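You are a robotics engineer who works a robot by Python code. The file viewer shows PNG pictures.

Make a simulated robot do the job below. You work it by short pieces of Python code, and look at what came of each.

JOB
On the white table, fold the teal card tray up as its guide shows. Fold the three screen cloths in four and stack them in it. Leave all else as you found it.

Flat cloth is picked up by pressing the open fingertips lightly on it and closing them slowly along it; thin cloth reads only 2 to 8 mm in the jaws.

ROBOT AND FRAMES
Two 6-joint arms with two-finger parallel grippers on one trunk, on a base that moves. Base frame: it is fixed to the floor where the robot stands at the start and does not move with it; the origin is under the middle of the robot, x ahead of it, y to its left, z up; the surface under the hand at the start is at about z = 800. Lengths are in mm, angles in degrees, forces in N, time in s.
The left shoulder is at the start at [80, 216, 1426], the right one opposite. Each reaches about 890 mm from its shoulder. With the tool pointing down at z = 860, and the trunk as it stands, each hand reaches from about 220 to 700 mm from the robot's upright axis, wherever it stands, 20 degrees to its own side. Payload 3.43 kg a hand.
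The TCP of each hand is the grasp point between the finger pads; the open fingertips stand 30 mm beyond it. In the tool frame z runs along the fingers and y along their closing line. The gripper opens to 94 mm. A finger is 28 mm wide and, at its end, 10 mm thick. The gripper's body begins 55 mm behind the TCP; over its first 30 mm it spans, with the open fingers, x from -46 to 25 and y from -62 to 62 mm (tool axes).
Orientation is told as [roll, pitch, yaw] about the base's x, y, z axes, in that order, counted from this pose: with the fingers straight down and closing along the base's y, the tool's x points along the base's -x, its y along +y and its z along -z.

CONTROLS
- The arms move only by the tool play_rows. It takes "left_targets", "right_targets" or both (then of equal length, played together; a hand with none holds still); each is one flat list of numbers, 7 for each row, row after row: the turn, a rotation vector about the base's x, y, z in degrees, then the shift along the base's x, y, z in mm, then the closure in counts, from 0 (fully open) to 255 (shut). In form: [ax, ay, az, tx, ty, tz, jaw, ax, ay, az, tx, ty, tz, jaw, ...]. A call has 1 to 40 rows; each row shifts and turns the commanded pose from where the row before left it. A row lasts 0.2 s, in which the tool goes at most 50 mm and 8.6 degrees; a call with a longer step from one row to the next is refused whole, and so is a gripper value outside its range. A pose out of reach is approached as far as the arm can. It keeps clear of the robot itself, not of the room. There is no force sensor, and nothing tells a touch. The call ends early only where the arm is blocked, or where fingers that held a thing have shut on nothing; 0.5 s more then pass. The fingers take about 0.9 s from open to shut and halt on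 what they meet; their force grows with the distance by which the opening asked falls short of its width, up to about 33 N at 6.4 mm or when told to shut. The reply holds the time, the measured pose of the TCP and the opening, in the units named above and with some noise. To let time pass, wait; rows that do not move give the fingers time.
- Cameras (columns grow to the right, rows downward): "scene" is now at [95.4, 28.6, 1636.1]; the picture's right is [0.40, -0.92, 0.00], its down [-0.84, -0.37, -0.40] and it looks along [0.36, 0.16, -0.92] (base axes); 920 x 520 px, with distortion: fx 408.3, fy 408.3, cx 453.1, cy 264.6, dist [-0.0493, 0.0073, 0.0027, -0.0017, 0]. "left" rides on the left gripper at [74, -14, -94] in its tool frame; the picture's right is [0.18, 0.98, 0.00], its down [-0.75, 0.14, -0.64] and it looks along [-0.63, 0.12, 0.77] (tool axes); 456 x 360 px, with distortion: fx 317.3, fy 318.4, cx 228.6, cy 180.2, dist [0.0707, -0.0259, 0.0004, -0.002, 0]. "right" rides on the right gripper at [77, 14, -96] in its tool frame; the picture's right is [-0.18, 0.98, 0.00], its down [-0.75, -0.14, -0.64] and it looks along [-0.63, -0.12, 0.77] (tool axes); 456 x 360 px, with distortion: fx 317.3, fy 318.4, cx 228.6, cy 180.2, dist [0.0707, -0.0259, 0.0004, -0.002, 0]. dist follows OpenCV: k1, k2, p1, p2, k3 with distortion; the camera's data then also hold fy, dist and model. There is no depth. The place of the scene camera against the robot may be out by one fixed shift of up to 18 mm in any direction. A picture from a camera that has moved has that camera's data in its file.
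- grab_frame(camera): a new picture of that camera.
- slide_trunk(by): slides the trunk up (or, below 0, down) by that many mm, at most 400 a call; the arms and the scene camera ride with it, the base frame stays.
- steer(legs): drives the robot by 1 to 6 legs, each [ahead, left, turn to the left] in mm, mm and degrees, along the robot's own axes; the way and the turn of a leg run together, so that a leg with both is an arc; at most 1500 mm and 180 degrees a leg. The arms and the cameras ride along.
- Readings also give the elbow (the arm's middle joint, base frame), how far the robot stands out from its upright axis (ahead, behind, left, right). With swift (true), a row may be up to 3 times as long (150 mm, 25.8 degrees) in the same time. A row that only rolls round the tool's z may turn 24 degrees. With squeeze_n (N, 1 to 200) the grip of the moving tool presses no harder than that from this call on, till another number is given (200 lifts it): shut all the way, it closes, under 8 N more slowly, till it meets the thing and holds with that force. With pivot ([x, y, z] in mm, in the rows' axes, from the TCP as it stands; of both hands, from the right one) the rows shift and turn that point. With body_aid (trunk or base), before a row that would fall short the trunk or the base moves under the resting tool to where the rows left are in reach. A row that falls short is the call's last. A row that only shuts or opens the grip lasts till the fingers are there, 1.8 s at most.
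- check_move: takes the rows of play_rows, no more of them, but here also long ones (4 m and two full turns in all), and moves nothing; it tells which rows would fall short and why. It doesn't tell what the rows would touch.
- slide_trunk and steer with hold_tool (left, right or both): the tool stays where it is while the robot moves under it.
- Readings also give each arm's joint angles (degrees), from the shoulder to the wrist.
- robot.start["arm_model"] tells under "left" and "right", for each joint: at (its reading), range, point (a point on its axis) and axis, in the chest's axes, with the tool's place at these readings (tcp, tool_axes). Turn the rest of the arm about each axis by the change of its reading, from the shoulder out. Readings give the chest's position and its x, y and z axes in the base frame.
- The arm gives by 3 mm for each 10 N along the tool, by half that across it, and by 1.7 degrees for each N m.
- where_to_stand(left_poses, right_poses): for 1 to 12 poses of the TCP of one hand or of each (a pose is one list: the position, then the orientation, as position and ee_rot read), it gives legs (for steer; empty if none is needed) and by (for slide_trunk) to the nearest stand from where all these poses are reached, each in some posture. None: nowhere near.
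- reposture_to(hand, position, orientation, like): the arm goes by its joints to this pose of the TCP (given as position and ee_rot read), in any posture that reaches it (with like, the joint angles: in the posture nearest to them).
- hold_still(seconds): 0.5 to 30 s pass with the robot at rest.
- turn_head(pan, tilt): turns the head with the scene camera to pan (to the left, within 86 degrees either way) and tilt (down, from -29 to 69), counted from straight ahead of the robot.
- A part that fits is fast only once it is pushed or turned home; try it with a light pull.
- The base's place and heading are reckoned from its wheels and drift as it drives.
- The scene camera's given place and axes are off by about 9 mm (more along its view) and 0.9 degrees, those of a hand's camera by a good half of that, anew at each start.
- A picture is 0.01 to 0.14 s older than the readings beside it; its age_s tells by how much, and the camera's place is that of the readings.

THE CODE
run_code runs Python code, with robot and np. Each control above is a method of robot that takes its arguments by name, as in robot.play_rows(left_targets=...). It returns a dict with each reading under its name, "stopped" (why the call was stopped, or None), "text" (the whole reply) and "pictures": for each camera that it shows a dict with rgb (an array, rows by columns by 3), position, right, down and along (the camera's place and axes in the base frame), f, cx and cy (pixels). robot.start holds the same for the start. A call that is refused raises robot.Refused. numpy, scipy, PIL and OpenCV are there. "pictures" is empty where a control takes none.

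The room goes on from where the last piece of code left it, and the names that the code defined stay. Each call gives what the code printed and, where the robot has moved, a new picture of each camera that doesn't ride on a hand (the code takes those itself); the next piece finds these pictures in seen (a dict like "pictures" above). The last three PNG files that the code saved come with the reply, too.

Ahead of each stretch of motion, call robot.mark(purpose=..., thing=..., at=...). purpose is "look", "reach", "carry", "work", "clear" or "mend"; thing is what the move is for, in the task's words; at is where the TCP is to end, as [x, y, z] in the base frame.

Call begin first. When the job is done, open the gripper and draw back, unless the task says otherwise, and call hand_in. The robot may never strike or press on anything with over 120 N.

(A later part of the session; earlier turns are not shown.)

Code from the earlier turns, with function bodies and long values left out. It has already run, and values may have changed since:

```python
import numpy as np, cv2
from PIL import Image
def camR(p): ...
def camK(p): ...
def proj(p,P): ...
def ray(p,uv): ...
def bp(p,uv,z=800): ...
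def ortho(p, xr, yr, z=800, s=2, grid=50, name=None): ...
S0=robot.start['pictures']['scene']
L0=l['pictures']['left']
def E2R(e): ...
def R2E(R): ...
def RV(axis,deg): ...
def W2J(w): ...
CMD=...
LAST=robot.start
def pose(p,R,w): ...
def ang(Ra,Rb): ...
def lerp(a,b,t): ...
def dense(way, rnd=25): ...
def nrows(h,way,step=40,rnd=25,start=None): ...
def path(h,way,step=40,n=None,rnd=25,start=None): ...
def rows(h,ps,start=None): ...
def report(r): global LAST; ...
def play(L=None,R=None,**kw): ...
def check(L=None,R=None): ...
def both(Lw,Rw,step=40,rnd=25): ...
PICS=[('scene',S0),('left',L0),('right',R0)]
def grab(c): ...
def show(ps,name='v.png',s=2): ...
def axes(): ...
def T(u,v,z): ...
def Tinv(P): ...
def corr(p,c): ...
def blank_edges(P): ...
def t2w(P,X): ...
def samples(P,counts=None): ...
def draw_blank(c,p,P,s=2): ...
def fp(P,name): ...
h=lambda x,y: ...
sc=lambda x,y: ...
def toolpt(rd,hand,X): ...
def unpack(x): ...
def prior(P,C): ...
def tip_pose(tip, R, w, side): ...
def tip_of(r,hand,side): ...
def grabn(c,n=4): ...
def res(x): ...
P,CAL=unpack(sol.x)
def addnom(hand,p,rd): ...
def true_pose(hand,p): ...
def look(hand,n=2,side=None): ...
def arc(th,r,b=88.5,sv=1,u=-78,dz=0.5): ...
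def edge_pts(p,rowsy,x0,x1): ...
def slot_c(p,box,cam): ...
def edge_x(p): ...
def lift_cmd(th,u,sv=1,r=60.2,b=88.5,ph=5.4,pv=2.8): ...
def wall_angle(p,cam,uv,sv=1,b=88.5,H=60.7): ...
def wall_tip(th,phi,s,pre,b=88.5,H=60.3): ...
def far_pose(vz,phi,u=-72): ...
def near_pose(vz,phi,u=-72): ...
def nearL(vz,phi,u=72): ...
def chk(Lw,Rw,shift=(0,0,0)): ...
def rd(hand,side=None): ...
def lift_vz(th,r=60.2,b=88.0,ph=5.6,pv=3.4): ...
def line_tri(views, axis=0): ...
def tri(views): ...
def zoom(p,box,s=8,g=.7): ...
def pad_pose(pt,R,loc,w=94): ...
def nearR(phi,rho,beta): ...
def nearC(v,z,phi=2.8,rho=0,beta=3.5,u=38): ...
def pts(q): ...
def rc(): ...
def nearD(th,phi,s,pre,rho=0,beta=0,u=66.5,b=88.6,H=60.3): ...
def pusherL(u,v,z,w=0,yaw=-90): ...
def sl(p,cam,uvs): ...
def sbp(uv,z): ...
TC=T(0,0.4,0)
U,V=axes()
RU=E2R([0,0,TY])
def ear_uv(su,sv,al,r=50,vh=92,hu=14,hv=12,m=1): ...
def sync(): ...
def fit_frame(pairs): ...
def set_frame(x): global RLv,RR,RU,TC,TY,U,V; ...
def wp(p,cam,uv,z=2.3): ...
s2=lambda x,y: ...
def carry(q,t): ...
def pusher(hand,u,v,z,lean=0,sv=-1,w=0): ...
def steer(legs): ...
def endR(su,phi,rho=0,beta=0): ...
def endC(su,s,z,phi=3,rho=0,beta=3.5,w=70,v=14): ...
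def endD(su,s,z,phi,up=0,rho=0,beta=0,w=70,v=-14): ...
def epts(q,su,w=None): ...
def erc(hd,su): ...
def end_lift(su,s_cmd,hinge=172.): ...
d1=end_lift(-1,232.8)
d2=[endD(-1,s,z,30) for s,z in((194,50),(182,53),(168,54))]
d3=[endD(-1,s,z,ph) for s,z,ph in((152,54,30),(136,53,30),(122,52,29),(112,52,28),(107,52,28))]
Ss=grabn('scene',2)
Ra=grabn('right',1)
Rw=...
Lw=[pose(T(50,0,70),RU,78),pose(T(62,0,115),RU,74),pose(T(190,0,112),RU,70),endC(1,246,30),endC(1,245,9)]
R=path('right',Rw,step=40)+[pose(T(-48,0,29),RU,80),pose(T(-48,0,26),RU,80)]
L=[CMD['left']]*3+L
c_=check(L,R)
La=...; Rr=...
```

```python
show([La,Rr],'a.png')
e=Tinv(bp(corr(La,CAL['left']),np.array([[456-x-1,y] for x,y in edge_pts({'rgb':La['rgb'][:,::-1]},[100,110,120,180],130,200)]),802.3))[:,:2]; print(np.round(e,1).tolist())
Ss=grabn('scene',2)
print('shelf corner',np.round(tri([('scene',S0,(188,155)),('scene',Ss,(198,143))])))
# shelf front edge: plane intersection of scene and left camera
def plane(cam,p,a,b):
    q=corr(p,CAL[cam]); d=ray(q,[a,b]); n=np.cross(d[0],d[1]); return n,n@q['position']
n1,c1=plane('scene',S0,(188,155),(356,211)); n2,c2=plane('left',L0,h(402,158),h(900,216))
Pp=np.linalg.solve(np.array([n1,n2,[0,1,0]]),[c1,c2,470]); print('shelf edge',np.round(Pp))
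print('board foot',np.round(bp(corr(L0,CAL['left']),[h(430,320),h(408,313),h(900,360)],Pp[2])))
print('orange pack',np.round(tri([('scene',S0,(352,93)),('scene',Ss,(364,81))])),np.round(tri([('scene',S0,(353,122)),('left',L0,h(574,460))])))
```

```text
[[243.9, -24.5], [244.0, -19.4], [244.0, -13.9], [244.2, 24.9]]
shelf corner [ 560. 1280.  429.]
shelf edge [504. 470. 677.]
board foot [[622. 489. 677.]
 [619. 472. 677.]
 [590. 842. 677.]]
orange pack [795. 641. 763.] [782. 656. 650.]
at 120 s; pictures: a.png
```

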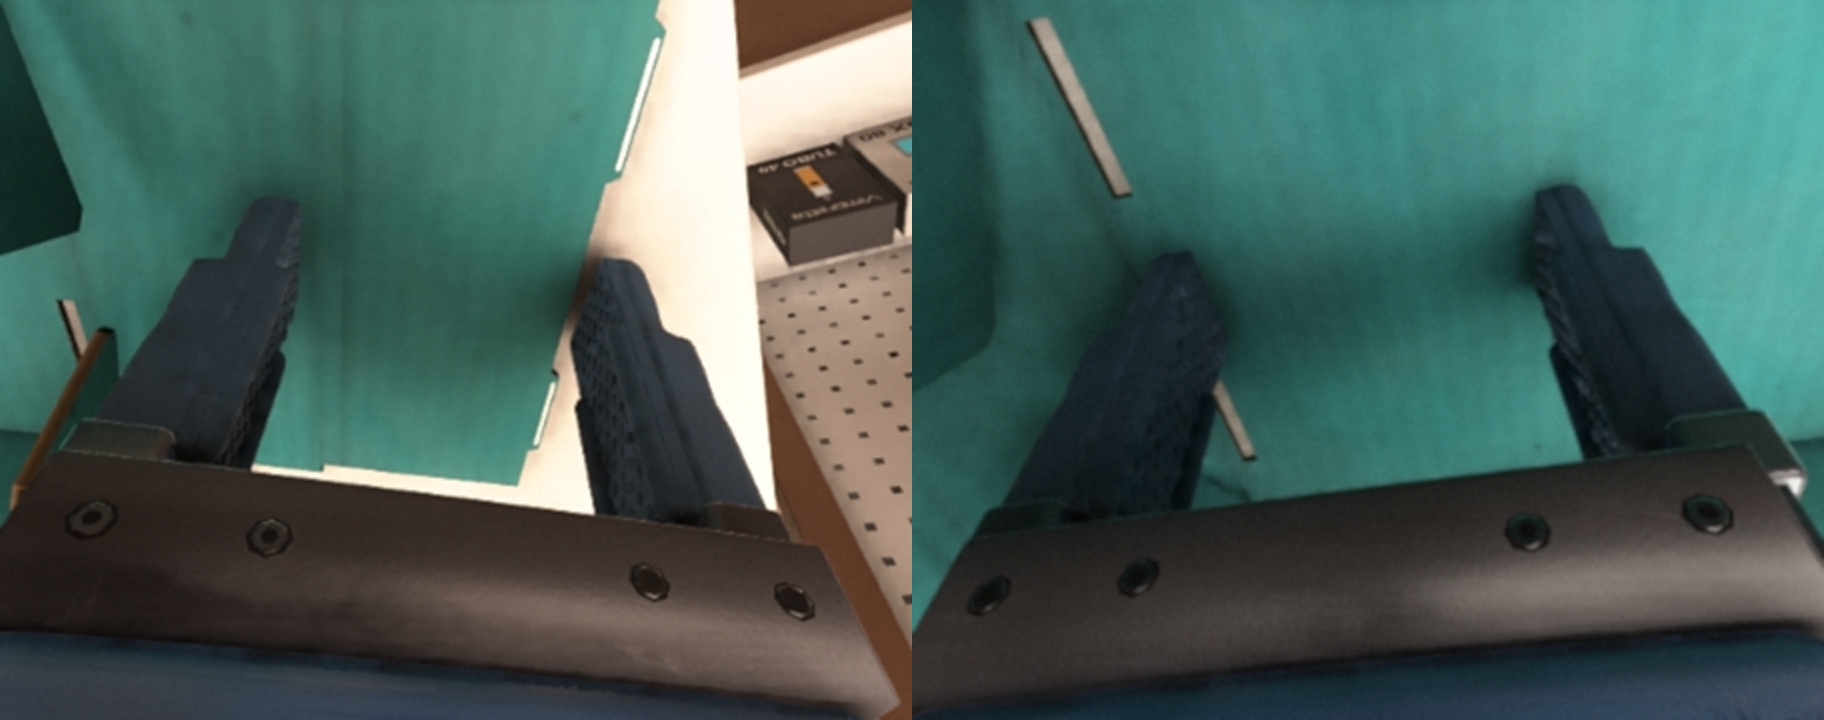

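```python
x,e=fit_frame([(wp(La,'left',h(519,486)),(238.5,80.6)),(wp(La,'left',h(606,184)),(238.5,-28)),(wp(La,'left',h(551,371)),(238.5,28.5)),(wp(La,'left',h(64,299)),(101.5,28.2)),
 (wp(Rr,'right',h(126,18)),(-101.5,-63.5)),(wp(Rr,'right',h(210,196)),(-101.5,-28.2)),(wp(Rr,'right',h(337,460)),(-101.5,63.5))])
print(x,e); set_frame(x)
e=Tinv(bp(corr(La,CAL['left']),np.array([[456-x-1,y] for x,y in edge_pts({'rgb':La['rgb'][:,::-1]},[100,110,120,180],130,200)]),802.3))[:,:2]; se=e[:,0].mean(); print(se); erc('left',1)
CMD['left']['p']=CMD['left']['p']+[0,0,-1.2]
su=1
a=[endC(su,se+2.5,4),endC(su,se+2.2,-1),endC(su,se-1,-2),endC(su,se-5,-2)]
b=[endC(su,se-4.9-ds,z,ph) for ds,z,ph in((0,-.5,3),(0,1.5,3),(0.1,4,3.3),(.4,7.5,3.8),(.8,11,4.3))]
c=[endC(su,se-5.7,11,4.5,rh) for rh in(2.5,6,10,14,17)]
c_=check(L=a+b+c)
robot.mark(purpose='work',thing='teal card tray',at=list(map(float,c[-1]['p'])))
r=play(L=a); erc('left',su)
r=play(L=b); erc('left',su); Ra=grabn('left',1)
e=Tinv(r['left_position'])-Tinv(CMD['left']['p'])
if su*e[0]>1.8:
    r=play(L=c); erc('left',su); Rb=grabn('left',1); show([Ra,Rb],'a.png')
else: show([Ra],'a.png')
```

```text
[426.23016566 155.89220307 -23.58942132] [-0.8 -0.3  0.5 -0.3 -0.5  0.1  0.7 -0.1 -0.2 -0.  -0.2  0.6  0.4  0.1]
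238.4159700641248
   corners [[239.4, 14.1, 7.7], [241.3, -13.8, 7.8], [170.6, -18.5, 11.8]] cmd [239.3, 14.1, 9.0]
every row is in reach
t 120.8 stopped: None
  left [506.6 344.  831.9] [-2.5, -0.1, -27.0] w 71.6 err [1.8 3.1 2.1] aerr 0.5
  right [406.2 108.2 833. ] [0.0, -0.2, -23.7] w 79.9 err [2.  1.2 7. ] aerr 0.2
   corners [[238.1, 14.5, 0.4], [239.8, -13.5, 0.3], [168.4, -17.8, 3.5]] cmd [233.4, 14.0, -2.0]
t 122.3 stopped: None
  left [506.7 343.4 844.7] [-3.7, -0.4, -26.7] w 72.0 err [1.8 2.5 1.2] aerr 0.8
  right [406.2 108.1 833. ] [0.0, -0.1, -23.7] w 79.9 err [2.  1.1 7. ] aerr 0.1
   corners [[237.2, 14.8, 12.5], [238.7, -13.2, 12.3], [167.0, -17.1, 17.0]] cmd [232.7, 14.0, 11.0]
t 123.6 stopped: None
  left [499.3 347.5 839.4] [-4.1, -17.3, -26.9] w 71.6 err [2.3 2.5 1.3] aerr 0.6
  right [406.2 108.  833. ] [0.0, -0.1, -23.7] w 79.9 err [2. 1. 7.] aerr 0.1
   corners [[237.0, 15.2, 12.5], [238.6, -11.5, 4.2], [167.3, -17.1, 9.1]] cmd [232.7, 14.0, 11.0]
at 124 s; pictures: scene, a.png
```

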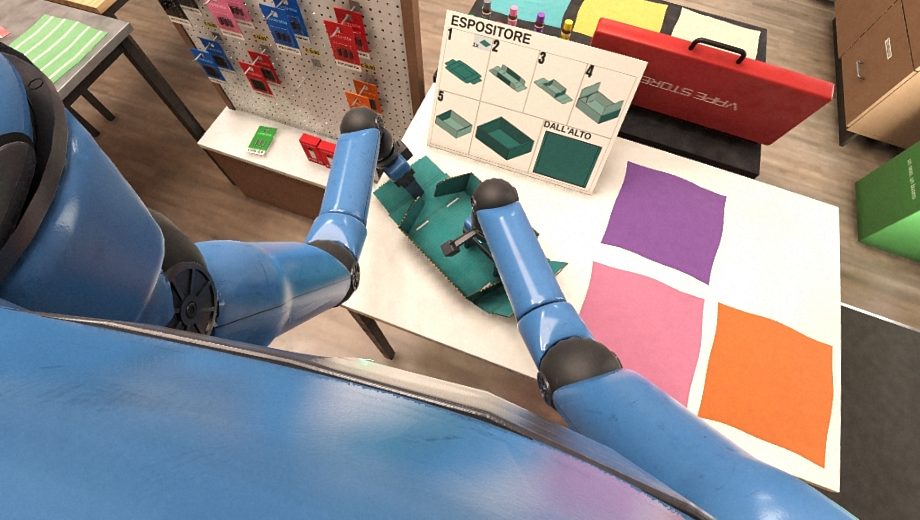

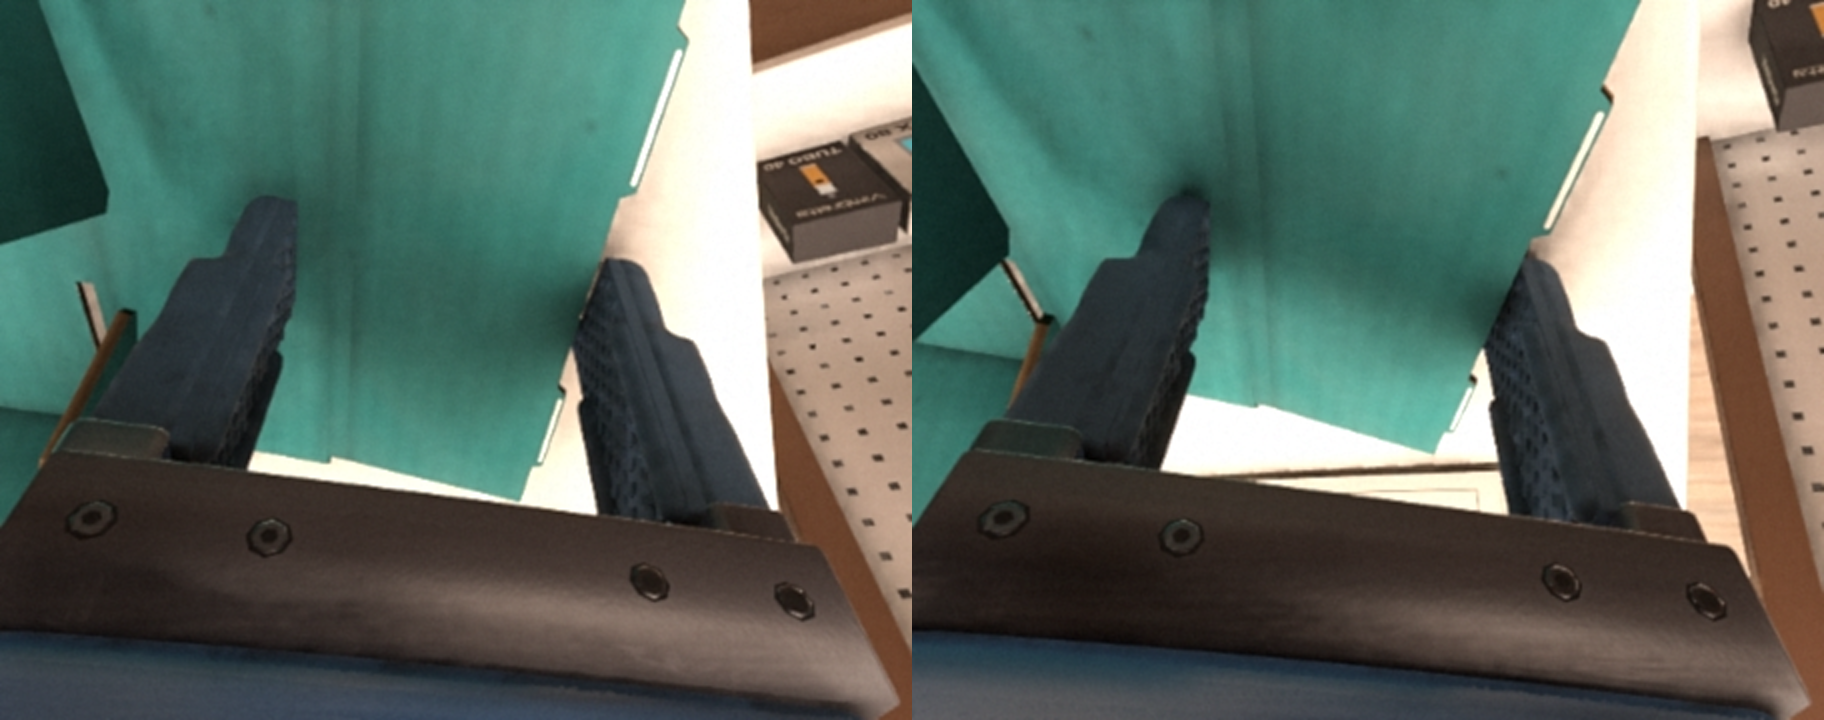

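```python
print('post',np.round(tri([('left',L0,h(408,313)),('left',Rb,h(786,138))])))
d1=end_lift(1,232.9)
d2=[endD(1,s,z,ph) for s,z,ph in((194,50,30),(182,53,30),(168,56,30),(152,62,30),(136,70,30),(121,74,29),(109,75.5,28),(103,75.5,28))]
c_=check(L=d1+d2)
if 'every' in c_['text']:
    robot.mark(purpose='work',thing='teal card tray',at=list(map(float,d2[-1]['p'])))
    r=play(L=d1+d2[:3]); erc('left',1); Ra=grabn('left',1)
    r=play(L=d2[3:]); erc('left',1); Rb=grabn('left',1);Ss=grabn('scene',2); show([Ra,Rb],'a.png')
    Image.fromarray(Ss['rgb']).crop((350,110,590,320)).resize((1200,1050),Image.LANCZOS).save('c.png')
```

```text
post [764. 481. 472.]
every row is in reach
t 126.6 stopped: None
  left [487.4 296.3 899.8] [-29.9, -0.4, -23.5] w 71.3 err [0.1 0.5 0.3] aerr 0.4
  right [406.3 108.  833. ] [0.0, -0.1, -23.7] w 79.9 err [2.1 1.  7. ] aerr 0.1
   corners [[169.1, 14.2, 56.1], [169.1, -13.8, 55.9], [107.3, -14.0, 91.5]] cmd [168.0, 14.0, 56.0]
t 128.2 stopped: None
  left [460.7 235.6 918.5] [-27.9, -0.3, -23.5] w 71.3 err [-0.   0.7  0.1] aerr 0.3
  right [406.3 108.1 833. ] [0.0, -0.2, -23.7] w 79.9 err [2.1 1.1 7. ] aerr 0.2
   corners [[104.3, 13.9, 75.4], [104.3, -14.1, 75.2], [41.3, -14.2, 108.6]] cmd [103.0, 14.0, 75.5]
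at 128 s; pictures: scene, a.png, c.png
```

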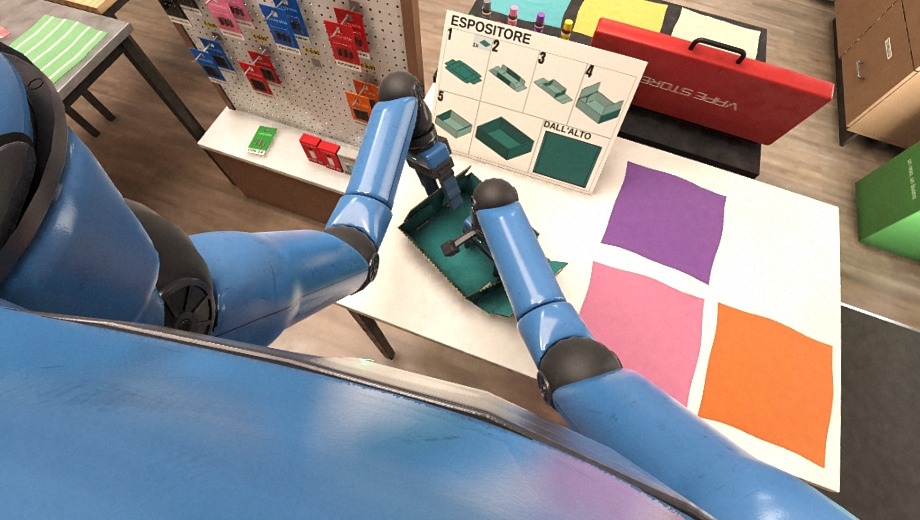

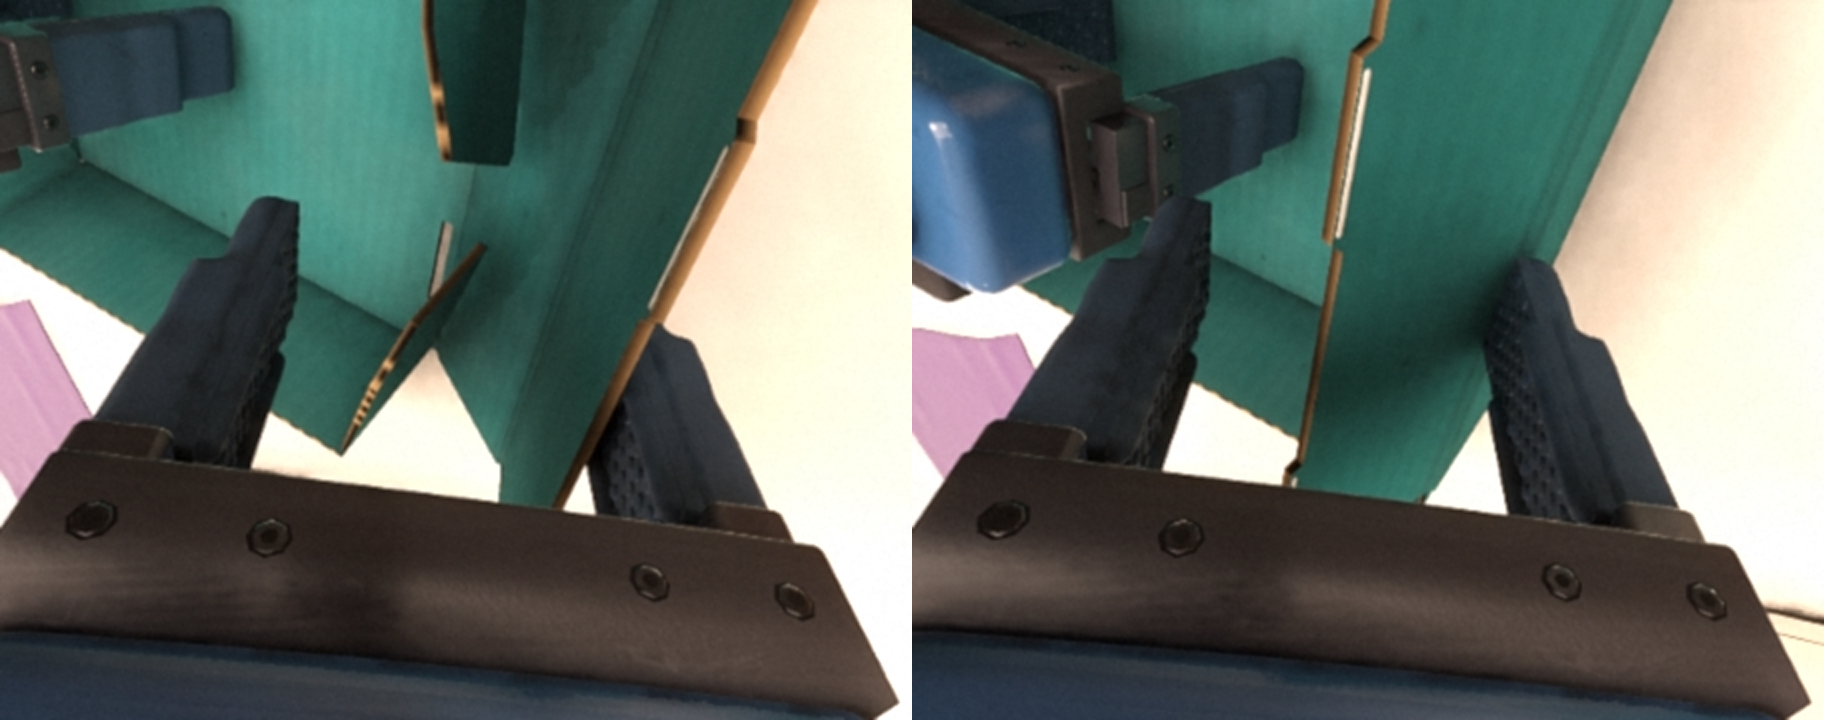

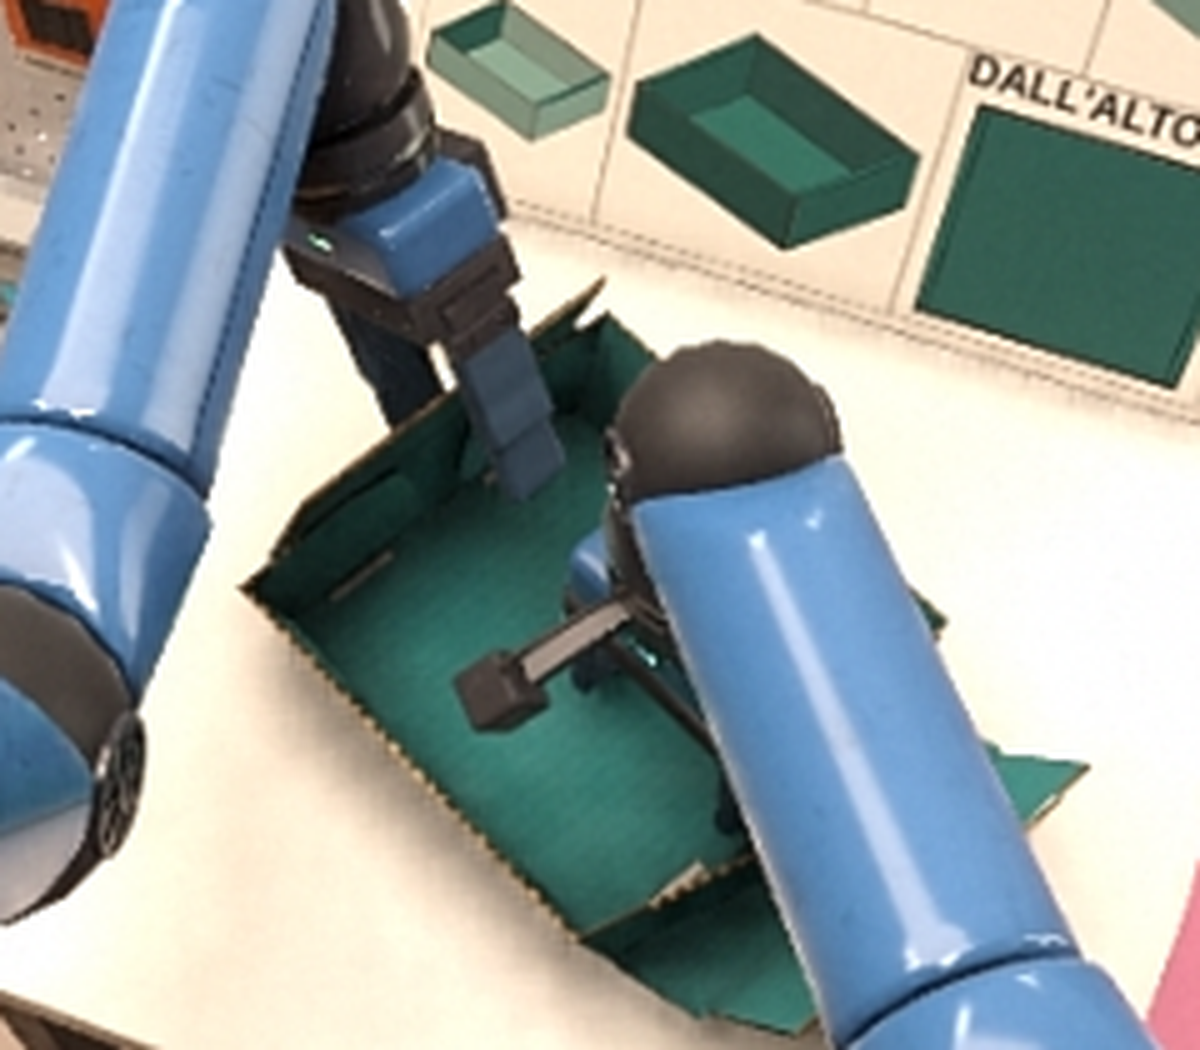

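```python
def endE(su,s,z,phi,w,v=0): return pad_pose(T(su*s,v,z),endR(su,phi),(0,su*w/2,30),w)
def endI(su,s,z,phi,w,v=0): return pad_pose(T(su*s,v,z),endR(su,phi),(0,-su*w/2,30),w)
def tips(hd,su):
    w=LAST[hd+'_width']; q=pose(LAST[hd+'_position'],E2R(LAST[hd+'_ee_rot']),w)
    f=lambda q,w:[np.round(Tinv(q['p']+q['R']@np.array([0,k*su*w/2,30]))*[su,1,1],1).tolist() for k in(1,-1)]
    print('   outer,inner',f(q,w),'cmd',f(CMD[hd],CMD[hd]['w']))
s3=lambda x,y:(350+(x+.5)/5-.5,110+(y+.5)/5-.5)
print('edge',line_tri([('left',Rb,[h(425,260),h(407,380)]),('scene',Ss,[s3(590,290),s3(400,428)])],axis=1))
rel=path('left',[endE(1,128,73,30,70),endE(1,165,60,31,70),endE(1,205,52,33,70),endE(1,250,64,38,62)],step=34)
rel+=[endE(1,256,60,40,46),endE(1,257,54,42,32)]
c_=check(L=rel)
if 'every' in c_['text']:
    robot.mark(purpose='reach',thing='teal card tray',at=list(map(float,rel[-1]['p'])))
    r=play(L=rel[:-2]); tips('left',1); La=grabn('left',1);Ss=grabn('scene',2); show([La],'a.png')
    Image.fromarray(Ss['rgb']).crop((350,110,590,320)).resize((1200,1050),Image.LANCZOS).save('c.png')
```

```text
edge [ 84.00851793 130.19261809]
left hand would fall short: row 5, 6, 7, 8 (row 5: the arm is stretched; short by 22.0 mm and 2.0 degrees; no clear posture reaches the last pose from here; it does with the base 0.0 mm ahead and 300.0 to the left and the trunk moved by -150.0; with body_aid the robot looks for a place from which the rows are in reach)
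at 128 s; pictures: scene
```

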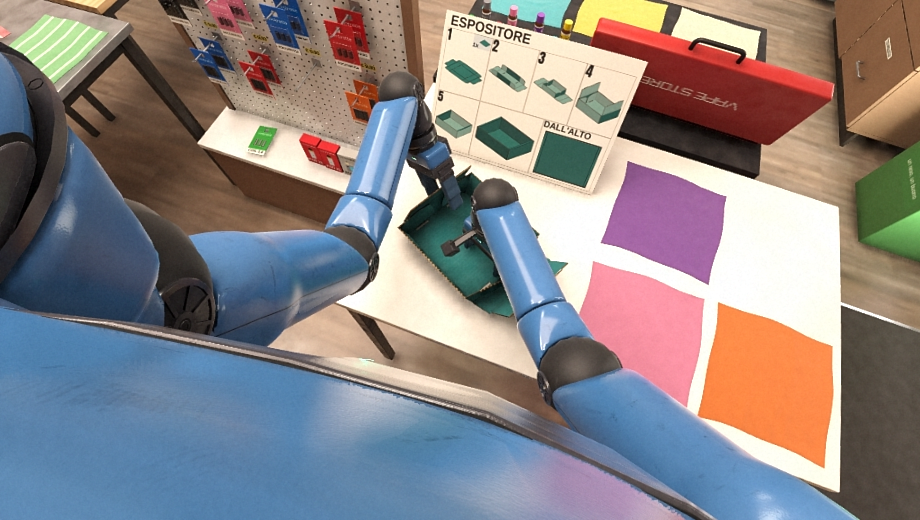

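```python
cand=[p for c,p in PICS if c=='left']
# the picture taken with the finger hanging outside the flat left flap
Lflat=La
o=ortho(corr(Lflat,CAL['left']),(0,1),(0,1),grid=0)
def ortho_t(p,cam,ur,vr,z=2.3,s=6):
    us=np.arange(ur[0],ur[1],1/s); vs=np.arange(vr[1],vr[0],-1/s); Vv,Uu=np.meshgrid(vs,us,indexing='ij')
    Pw=TC+Uu.reshape(-1,1)*U+Vv.reshape(-1,1)*V+[0,0,z]
    uv=proj(corr(p,CAL[cam]),Pw).reshape(Uu.shape+(2,)).astype(np.float32); return cv2.remap(p['rgb'],uv[...,0],uv[...,1],cv2.INTER_CUBIC),us
o,us=ortho_t(Lflat,'left',(90,250),(-70,95))
g=o[...,1].astype(float); prof=cv2.GaussianBlur(g[(95+10)*6:(95+55)*6].mean(0)[None],(0,0),3)[0]
m=(us>155)&(us<190); pp=prof[m]-np.polyval(np.polyfit(us[m],prof[m],2),us[m])
from scipy.signal import find_peaks
print(us[m][find_peaks(-pp,prominence=1)[0]])
Image.fromarray(o).save('o.png')
```

```text
[159.33333333 170.5        178.16666667]
at 128 s; pictures: o.png
```

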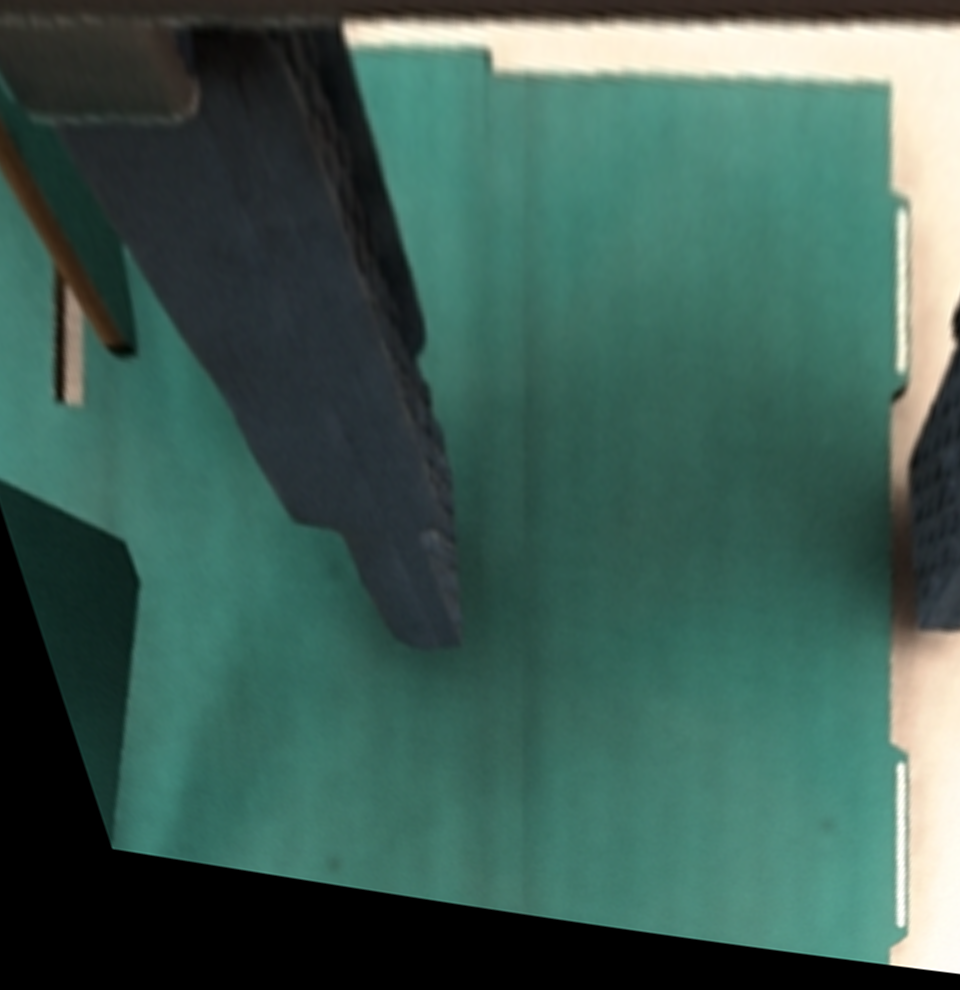

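```python
def inner_pt(psi,d,off=1.1):
    g=np.radians(90+(psi-90)/2); p_=np.radians(psi)
    return np.array([108,63.8])+7.5*np.array([np.cos(g),np.sin(g)])+d*np.array([np.cos(p_),np.sin(p_)])+off*np.array([np.sin(p_),-np.cos(p_)])
A=[endE(1,*inner_pt(ps_,d),ph,w) for ps_,d,ph,w in((114,10,32,68),(124,15,37,62),(136,19,42,56),(147,22,45,50),(152,23,45,42),(153,24,45,32),(153,24,45,23),(153,23,45,18))]
B=[endE(1,*inner_pt(154,23),37,18),endE(1,*inner_pt(154,23),29,18),endI(1,*inner_pt(160,41),21,18),endI(1,*inner_pt(163,42),14,26),endI(1,*inner_pt(165,43),8,40),endI(1,*inner_pt(166,43),6,55),endI(1,*inner_pt(167,42),6,68),endI(1,*inner_pt(168,41),6,70)]
C=[endI(1,*inner_pt(ps_,41),ph,w) for ps_,ph,w in((178,8,70),(188,11,70),(196,12,68),(199,12,60),(200,12,52))]
for q_ in A+B+C: print([np.round(Tinv(q_['p']+q_['R']@np.array([0,k*q_['w']/2,30]))[[0,2]],1).tolist() for k in(1,-1)],end=' ')
c_=check(L=A+B+C)
if 'every' in c_['text']:
    robot.mark(purpose='work',thing='teal card tray',at=list(map(float,A[-1]['p'])))
    r=play(L=A); tips('left',1); La=grabn('left',1);Ss=grabn('scene',2); show([La],'a.png')
    Image.fromarray(Ss['rgb']).crop((350,110,590,320)).resize((1200,1050),Image.LANCZOS).save('c.png')
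```

```text
[[103.4, 80.7], [45.7, 116.8]] [[98.3, 84.0], [48.8, 121.3]] [[92.2, 84.7], [50.6, 122.2]] [[86.6, 83.3], [51.2, 118.7]] [[84.3, 82.0], [54.6, 111.7]] [[83.2, 82.1], [60.6, 104.7]] [[83.2, 82.1], [66.9, 98.3]] [[84.1, 81.6], [71.4, 94.3]] [[83.8, 81.2], [69.5, 92.1]] [[83.8, 81.2], [68.1, 90.0]] [[82.4, 78.5], [65.5, 85.0]] [[88.9, 76.9], [63.7, 83.2]] [[101.8, 76.4], [62.2, 81.9]] [[116.6, 75.4], [61.9, 81.2]] [[130.3, 73.1], [62.7, 80.2]] [[133.0, 71.9], [63.4, 79.2]] [[131.2, 62.0], [61.9, 71.7]] [[130.3, 50.7], [61.6, 64.1]] [[128.8, 43.9], [62.3, 58.1]] [[121.5, 43.4], [62.8, 55.8]] [[113.8, 44.3], [63.0, 55.1]] every row is in reach
t 130.1 stopped: None
  left [466.1 246.  913.8] [-45.7, -0.5, -23.9] w 16.6 err [ 0.3 -0.6  4.6] aerr 0.9
  right [406.3 108.1 833.1] [0.0, -0.2, -23.7] w 79.9 err [2.1 1.1 7.1] aerr 0.2
   outer,inner [[82.9, 0.6, 86.9], [71.3, 0.5, 98.8]] cmd [[84.1, -0.0, 81.6], [71.4, -0.0, 94.3]]
at 130 s; pictures: scene, a.png, c.png
```

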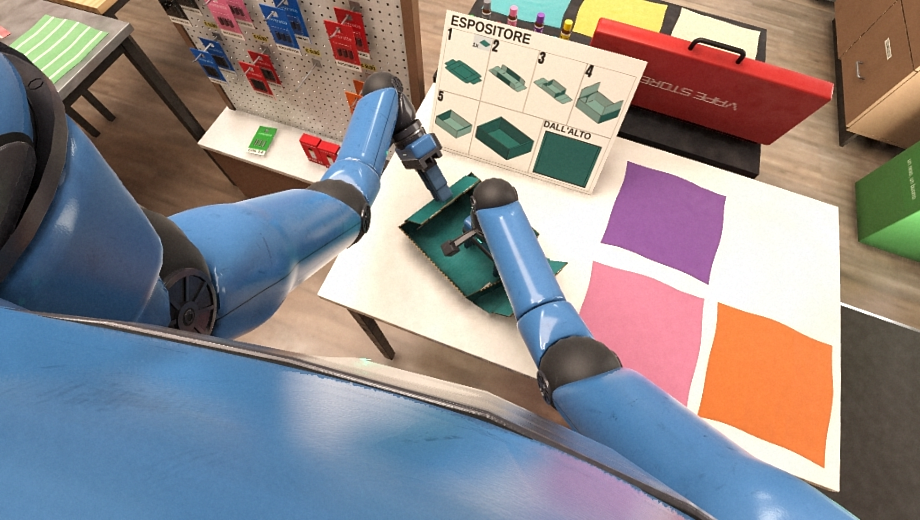

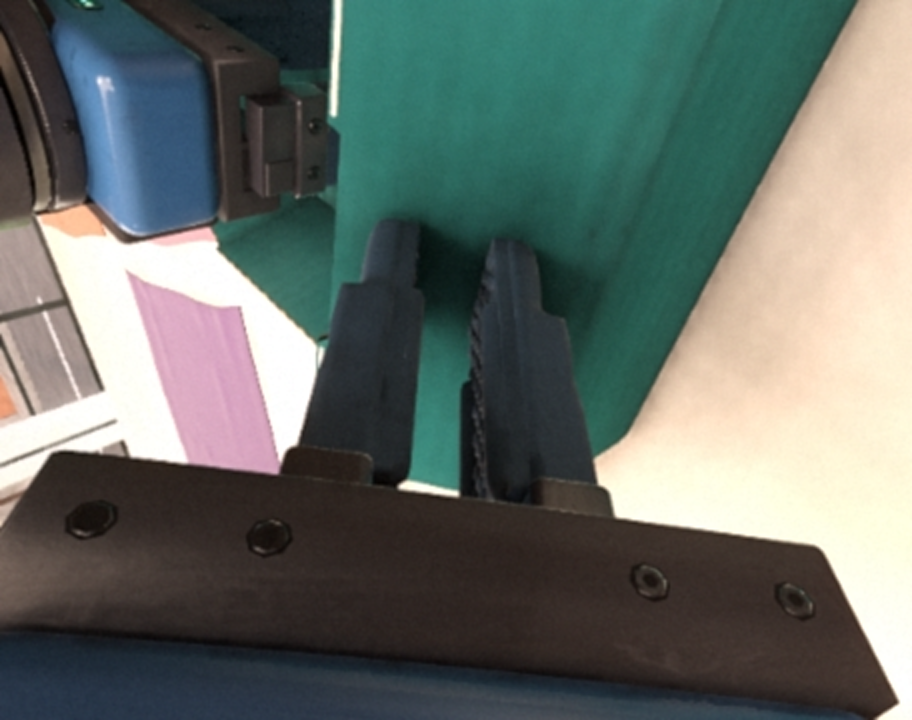

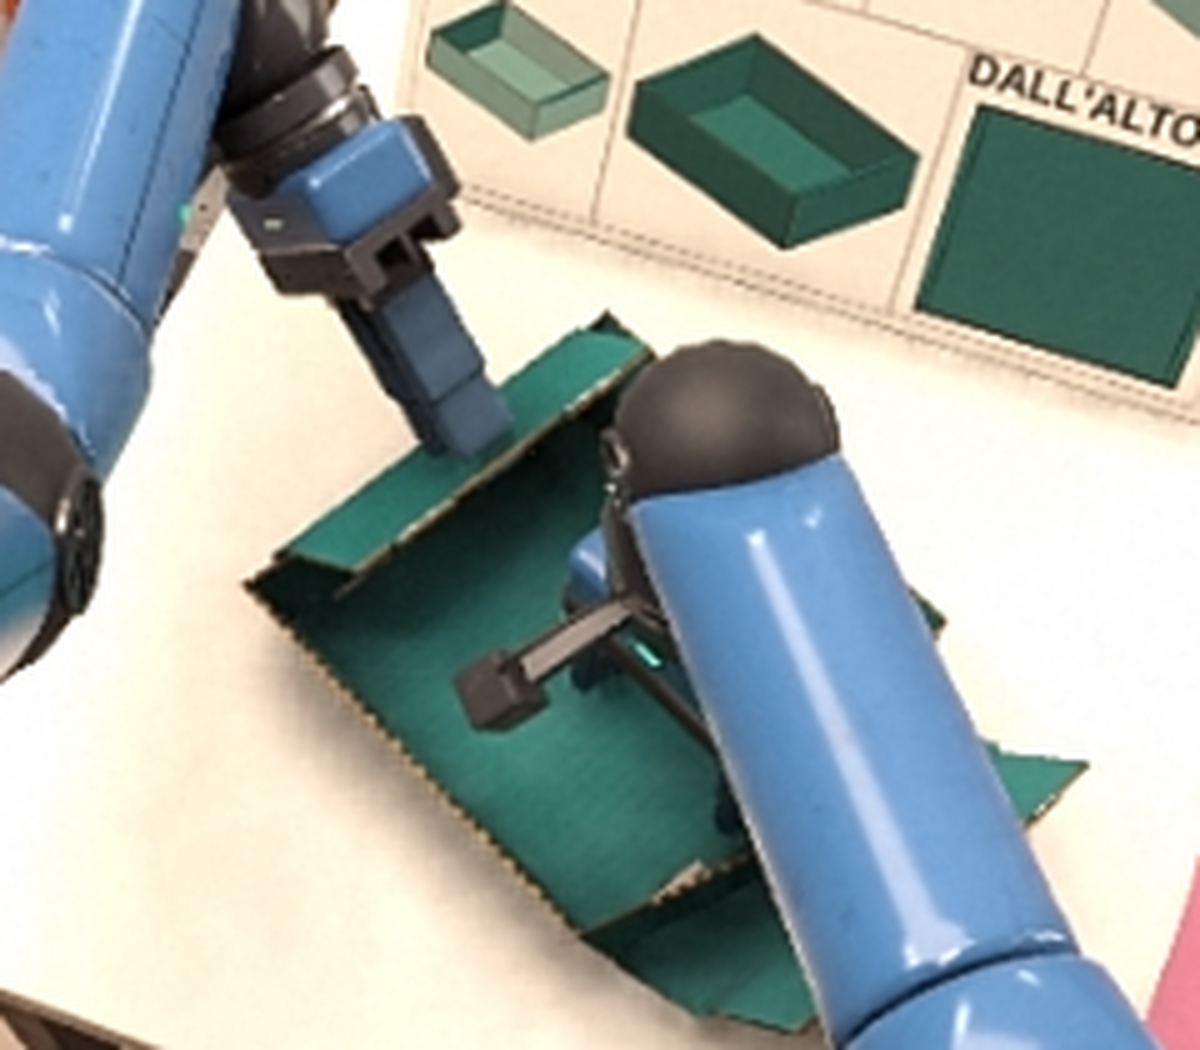

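```python
robot.mark(purpose='work',thing='teal card tray',at=list(map(float,B[-1]['p'])))
r=play(L=B); tips('left',1); La=grabn('left',1);Ss=grabn('scene',2); show([La],'a.png')
Image.fromarray(Ss['rgb']).crop((350,110,590,320)).resize((1200,1050),Image.LANCZOS).save('c.png')
```

```text
t 131.9 stopped: None
  left [466.6 247.2 907.3] [-6.6, -0.1, -23.7] w 70.6 err [-0.2 -1.6  1.9] aerr 0.6
  right [406.3 108.2 833.1] [0.0, -0.2, -23.7] w 79.9 err [2.1 1.2 7.1] aerr 0.2
   outer,inner [[131.5, 0.6, 73.4], [61.3, 0.4, 81.6]] cmd [[133.0, 0.0, 71.9], [63.4, -0.0, 79.2]]
at 132 s; pictures: scene, a.png, c.png
```

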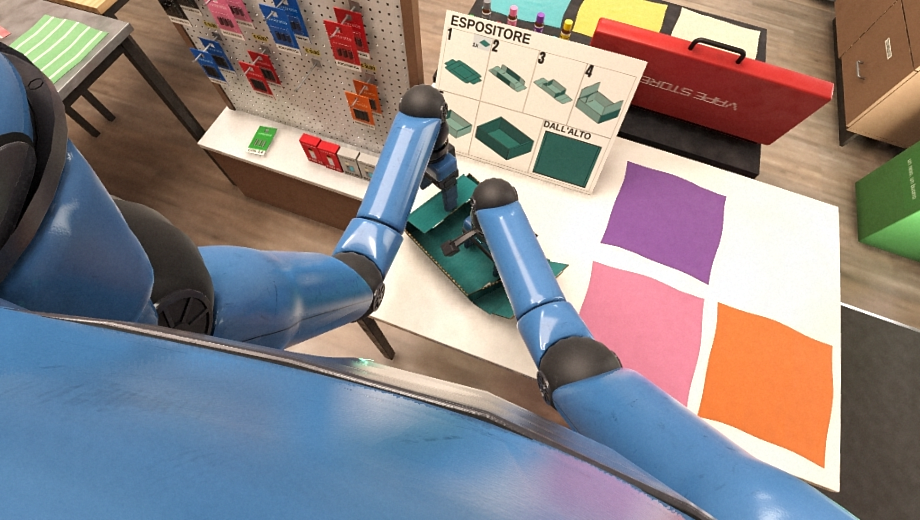

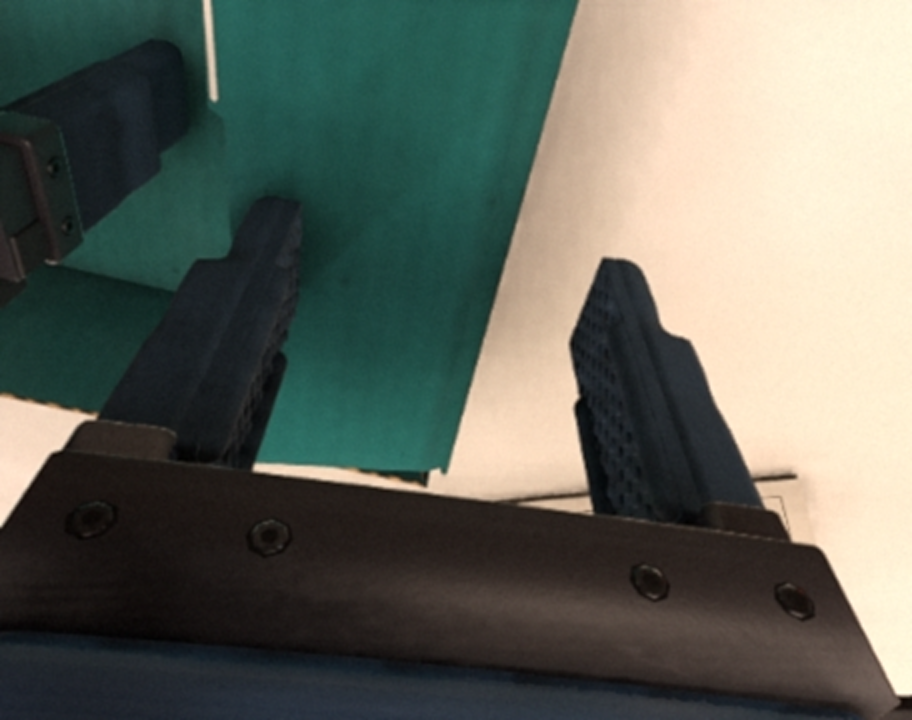

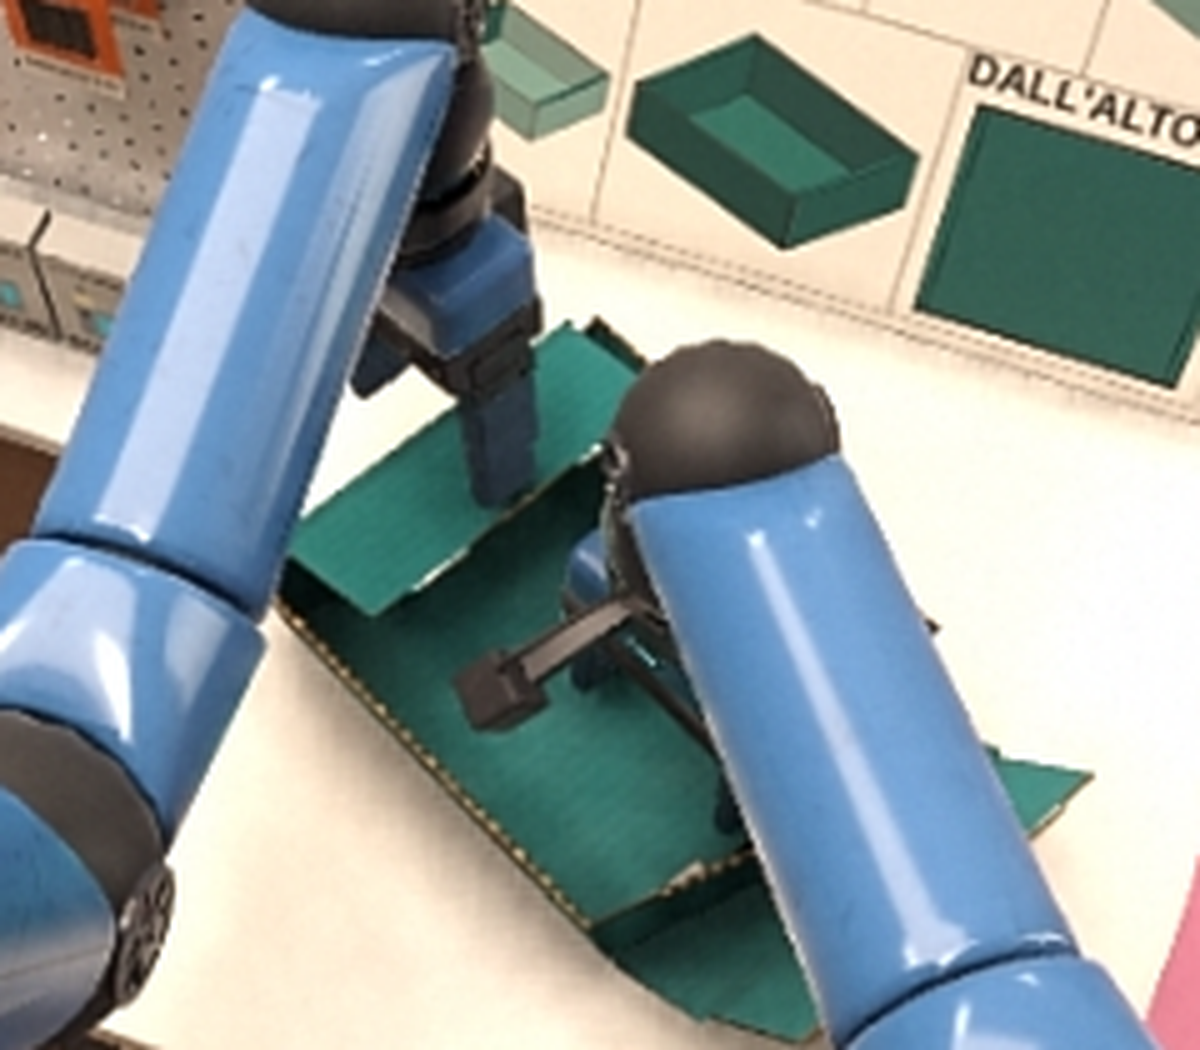

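```python
def roll_pose(su,psi,d,phi,so=109.6):
    Fi=inner_pt(psi,d); w=(so-Fi[0])/np.cos(np.radians(phi)); return endI(su,*Fi,phi,w)
C=[endI(1,*inner_pt(ps_,41),ph,w) for ps_,ph,w in((178,8,68),(188,10,64),(196,11,58),(202,10,52))]
D=[roll_pose(1,ps_,d,ph,so) for ps_,d,ph,so in((209,41,8,111),(217,42,6,110),(225,42,4,110),(233,42,3,110),(241,42,2,110))]
c_=check(L=C+D)
if 'every' in c_['text']:
    robot.mark(purpose='work',thing='teal card tray',at=list(map(float,D[-1]['p'])))
    r=play(L=C+D); tips('left',1); La=grabn('left',1);Ss=grabn('scene',2); Rr=grabn('right',1); show([La,Rr],'a.png')
    Image.fromarray(Ss['rgb']).crop((350,110,590,320)).resize((1200,1050),Image.LANCZOS).save('c.png')
```

```text
every row is in reach
t 134.0 stopped: None
  left [465.  243.6 861.6] [-2.5, -0.1, -23.6] w 29.9 err [ 0.5 -0.   2.7] aerr 0.5
  right [406.4 108.2 833.1] [0.0, -0.2, -23.7] w 79.9 err [2.2 1.2 7.1] aerr 0.2
   outer,inner [[109.5, 0.5, 31.0], [79.6, 0.5, 32.3]] cmd [[110.0, -0.0, 28.4], [79.4, -0.0, 29.5]]
at 134 s; pictures: scene, a.png, c.png
```

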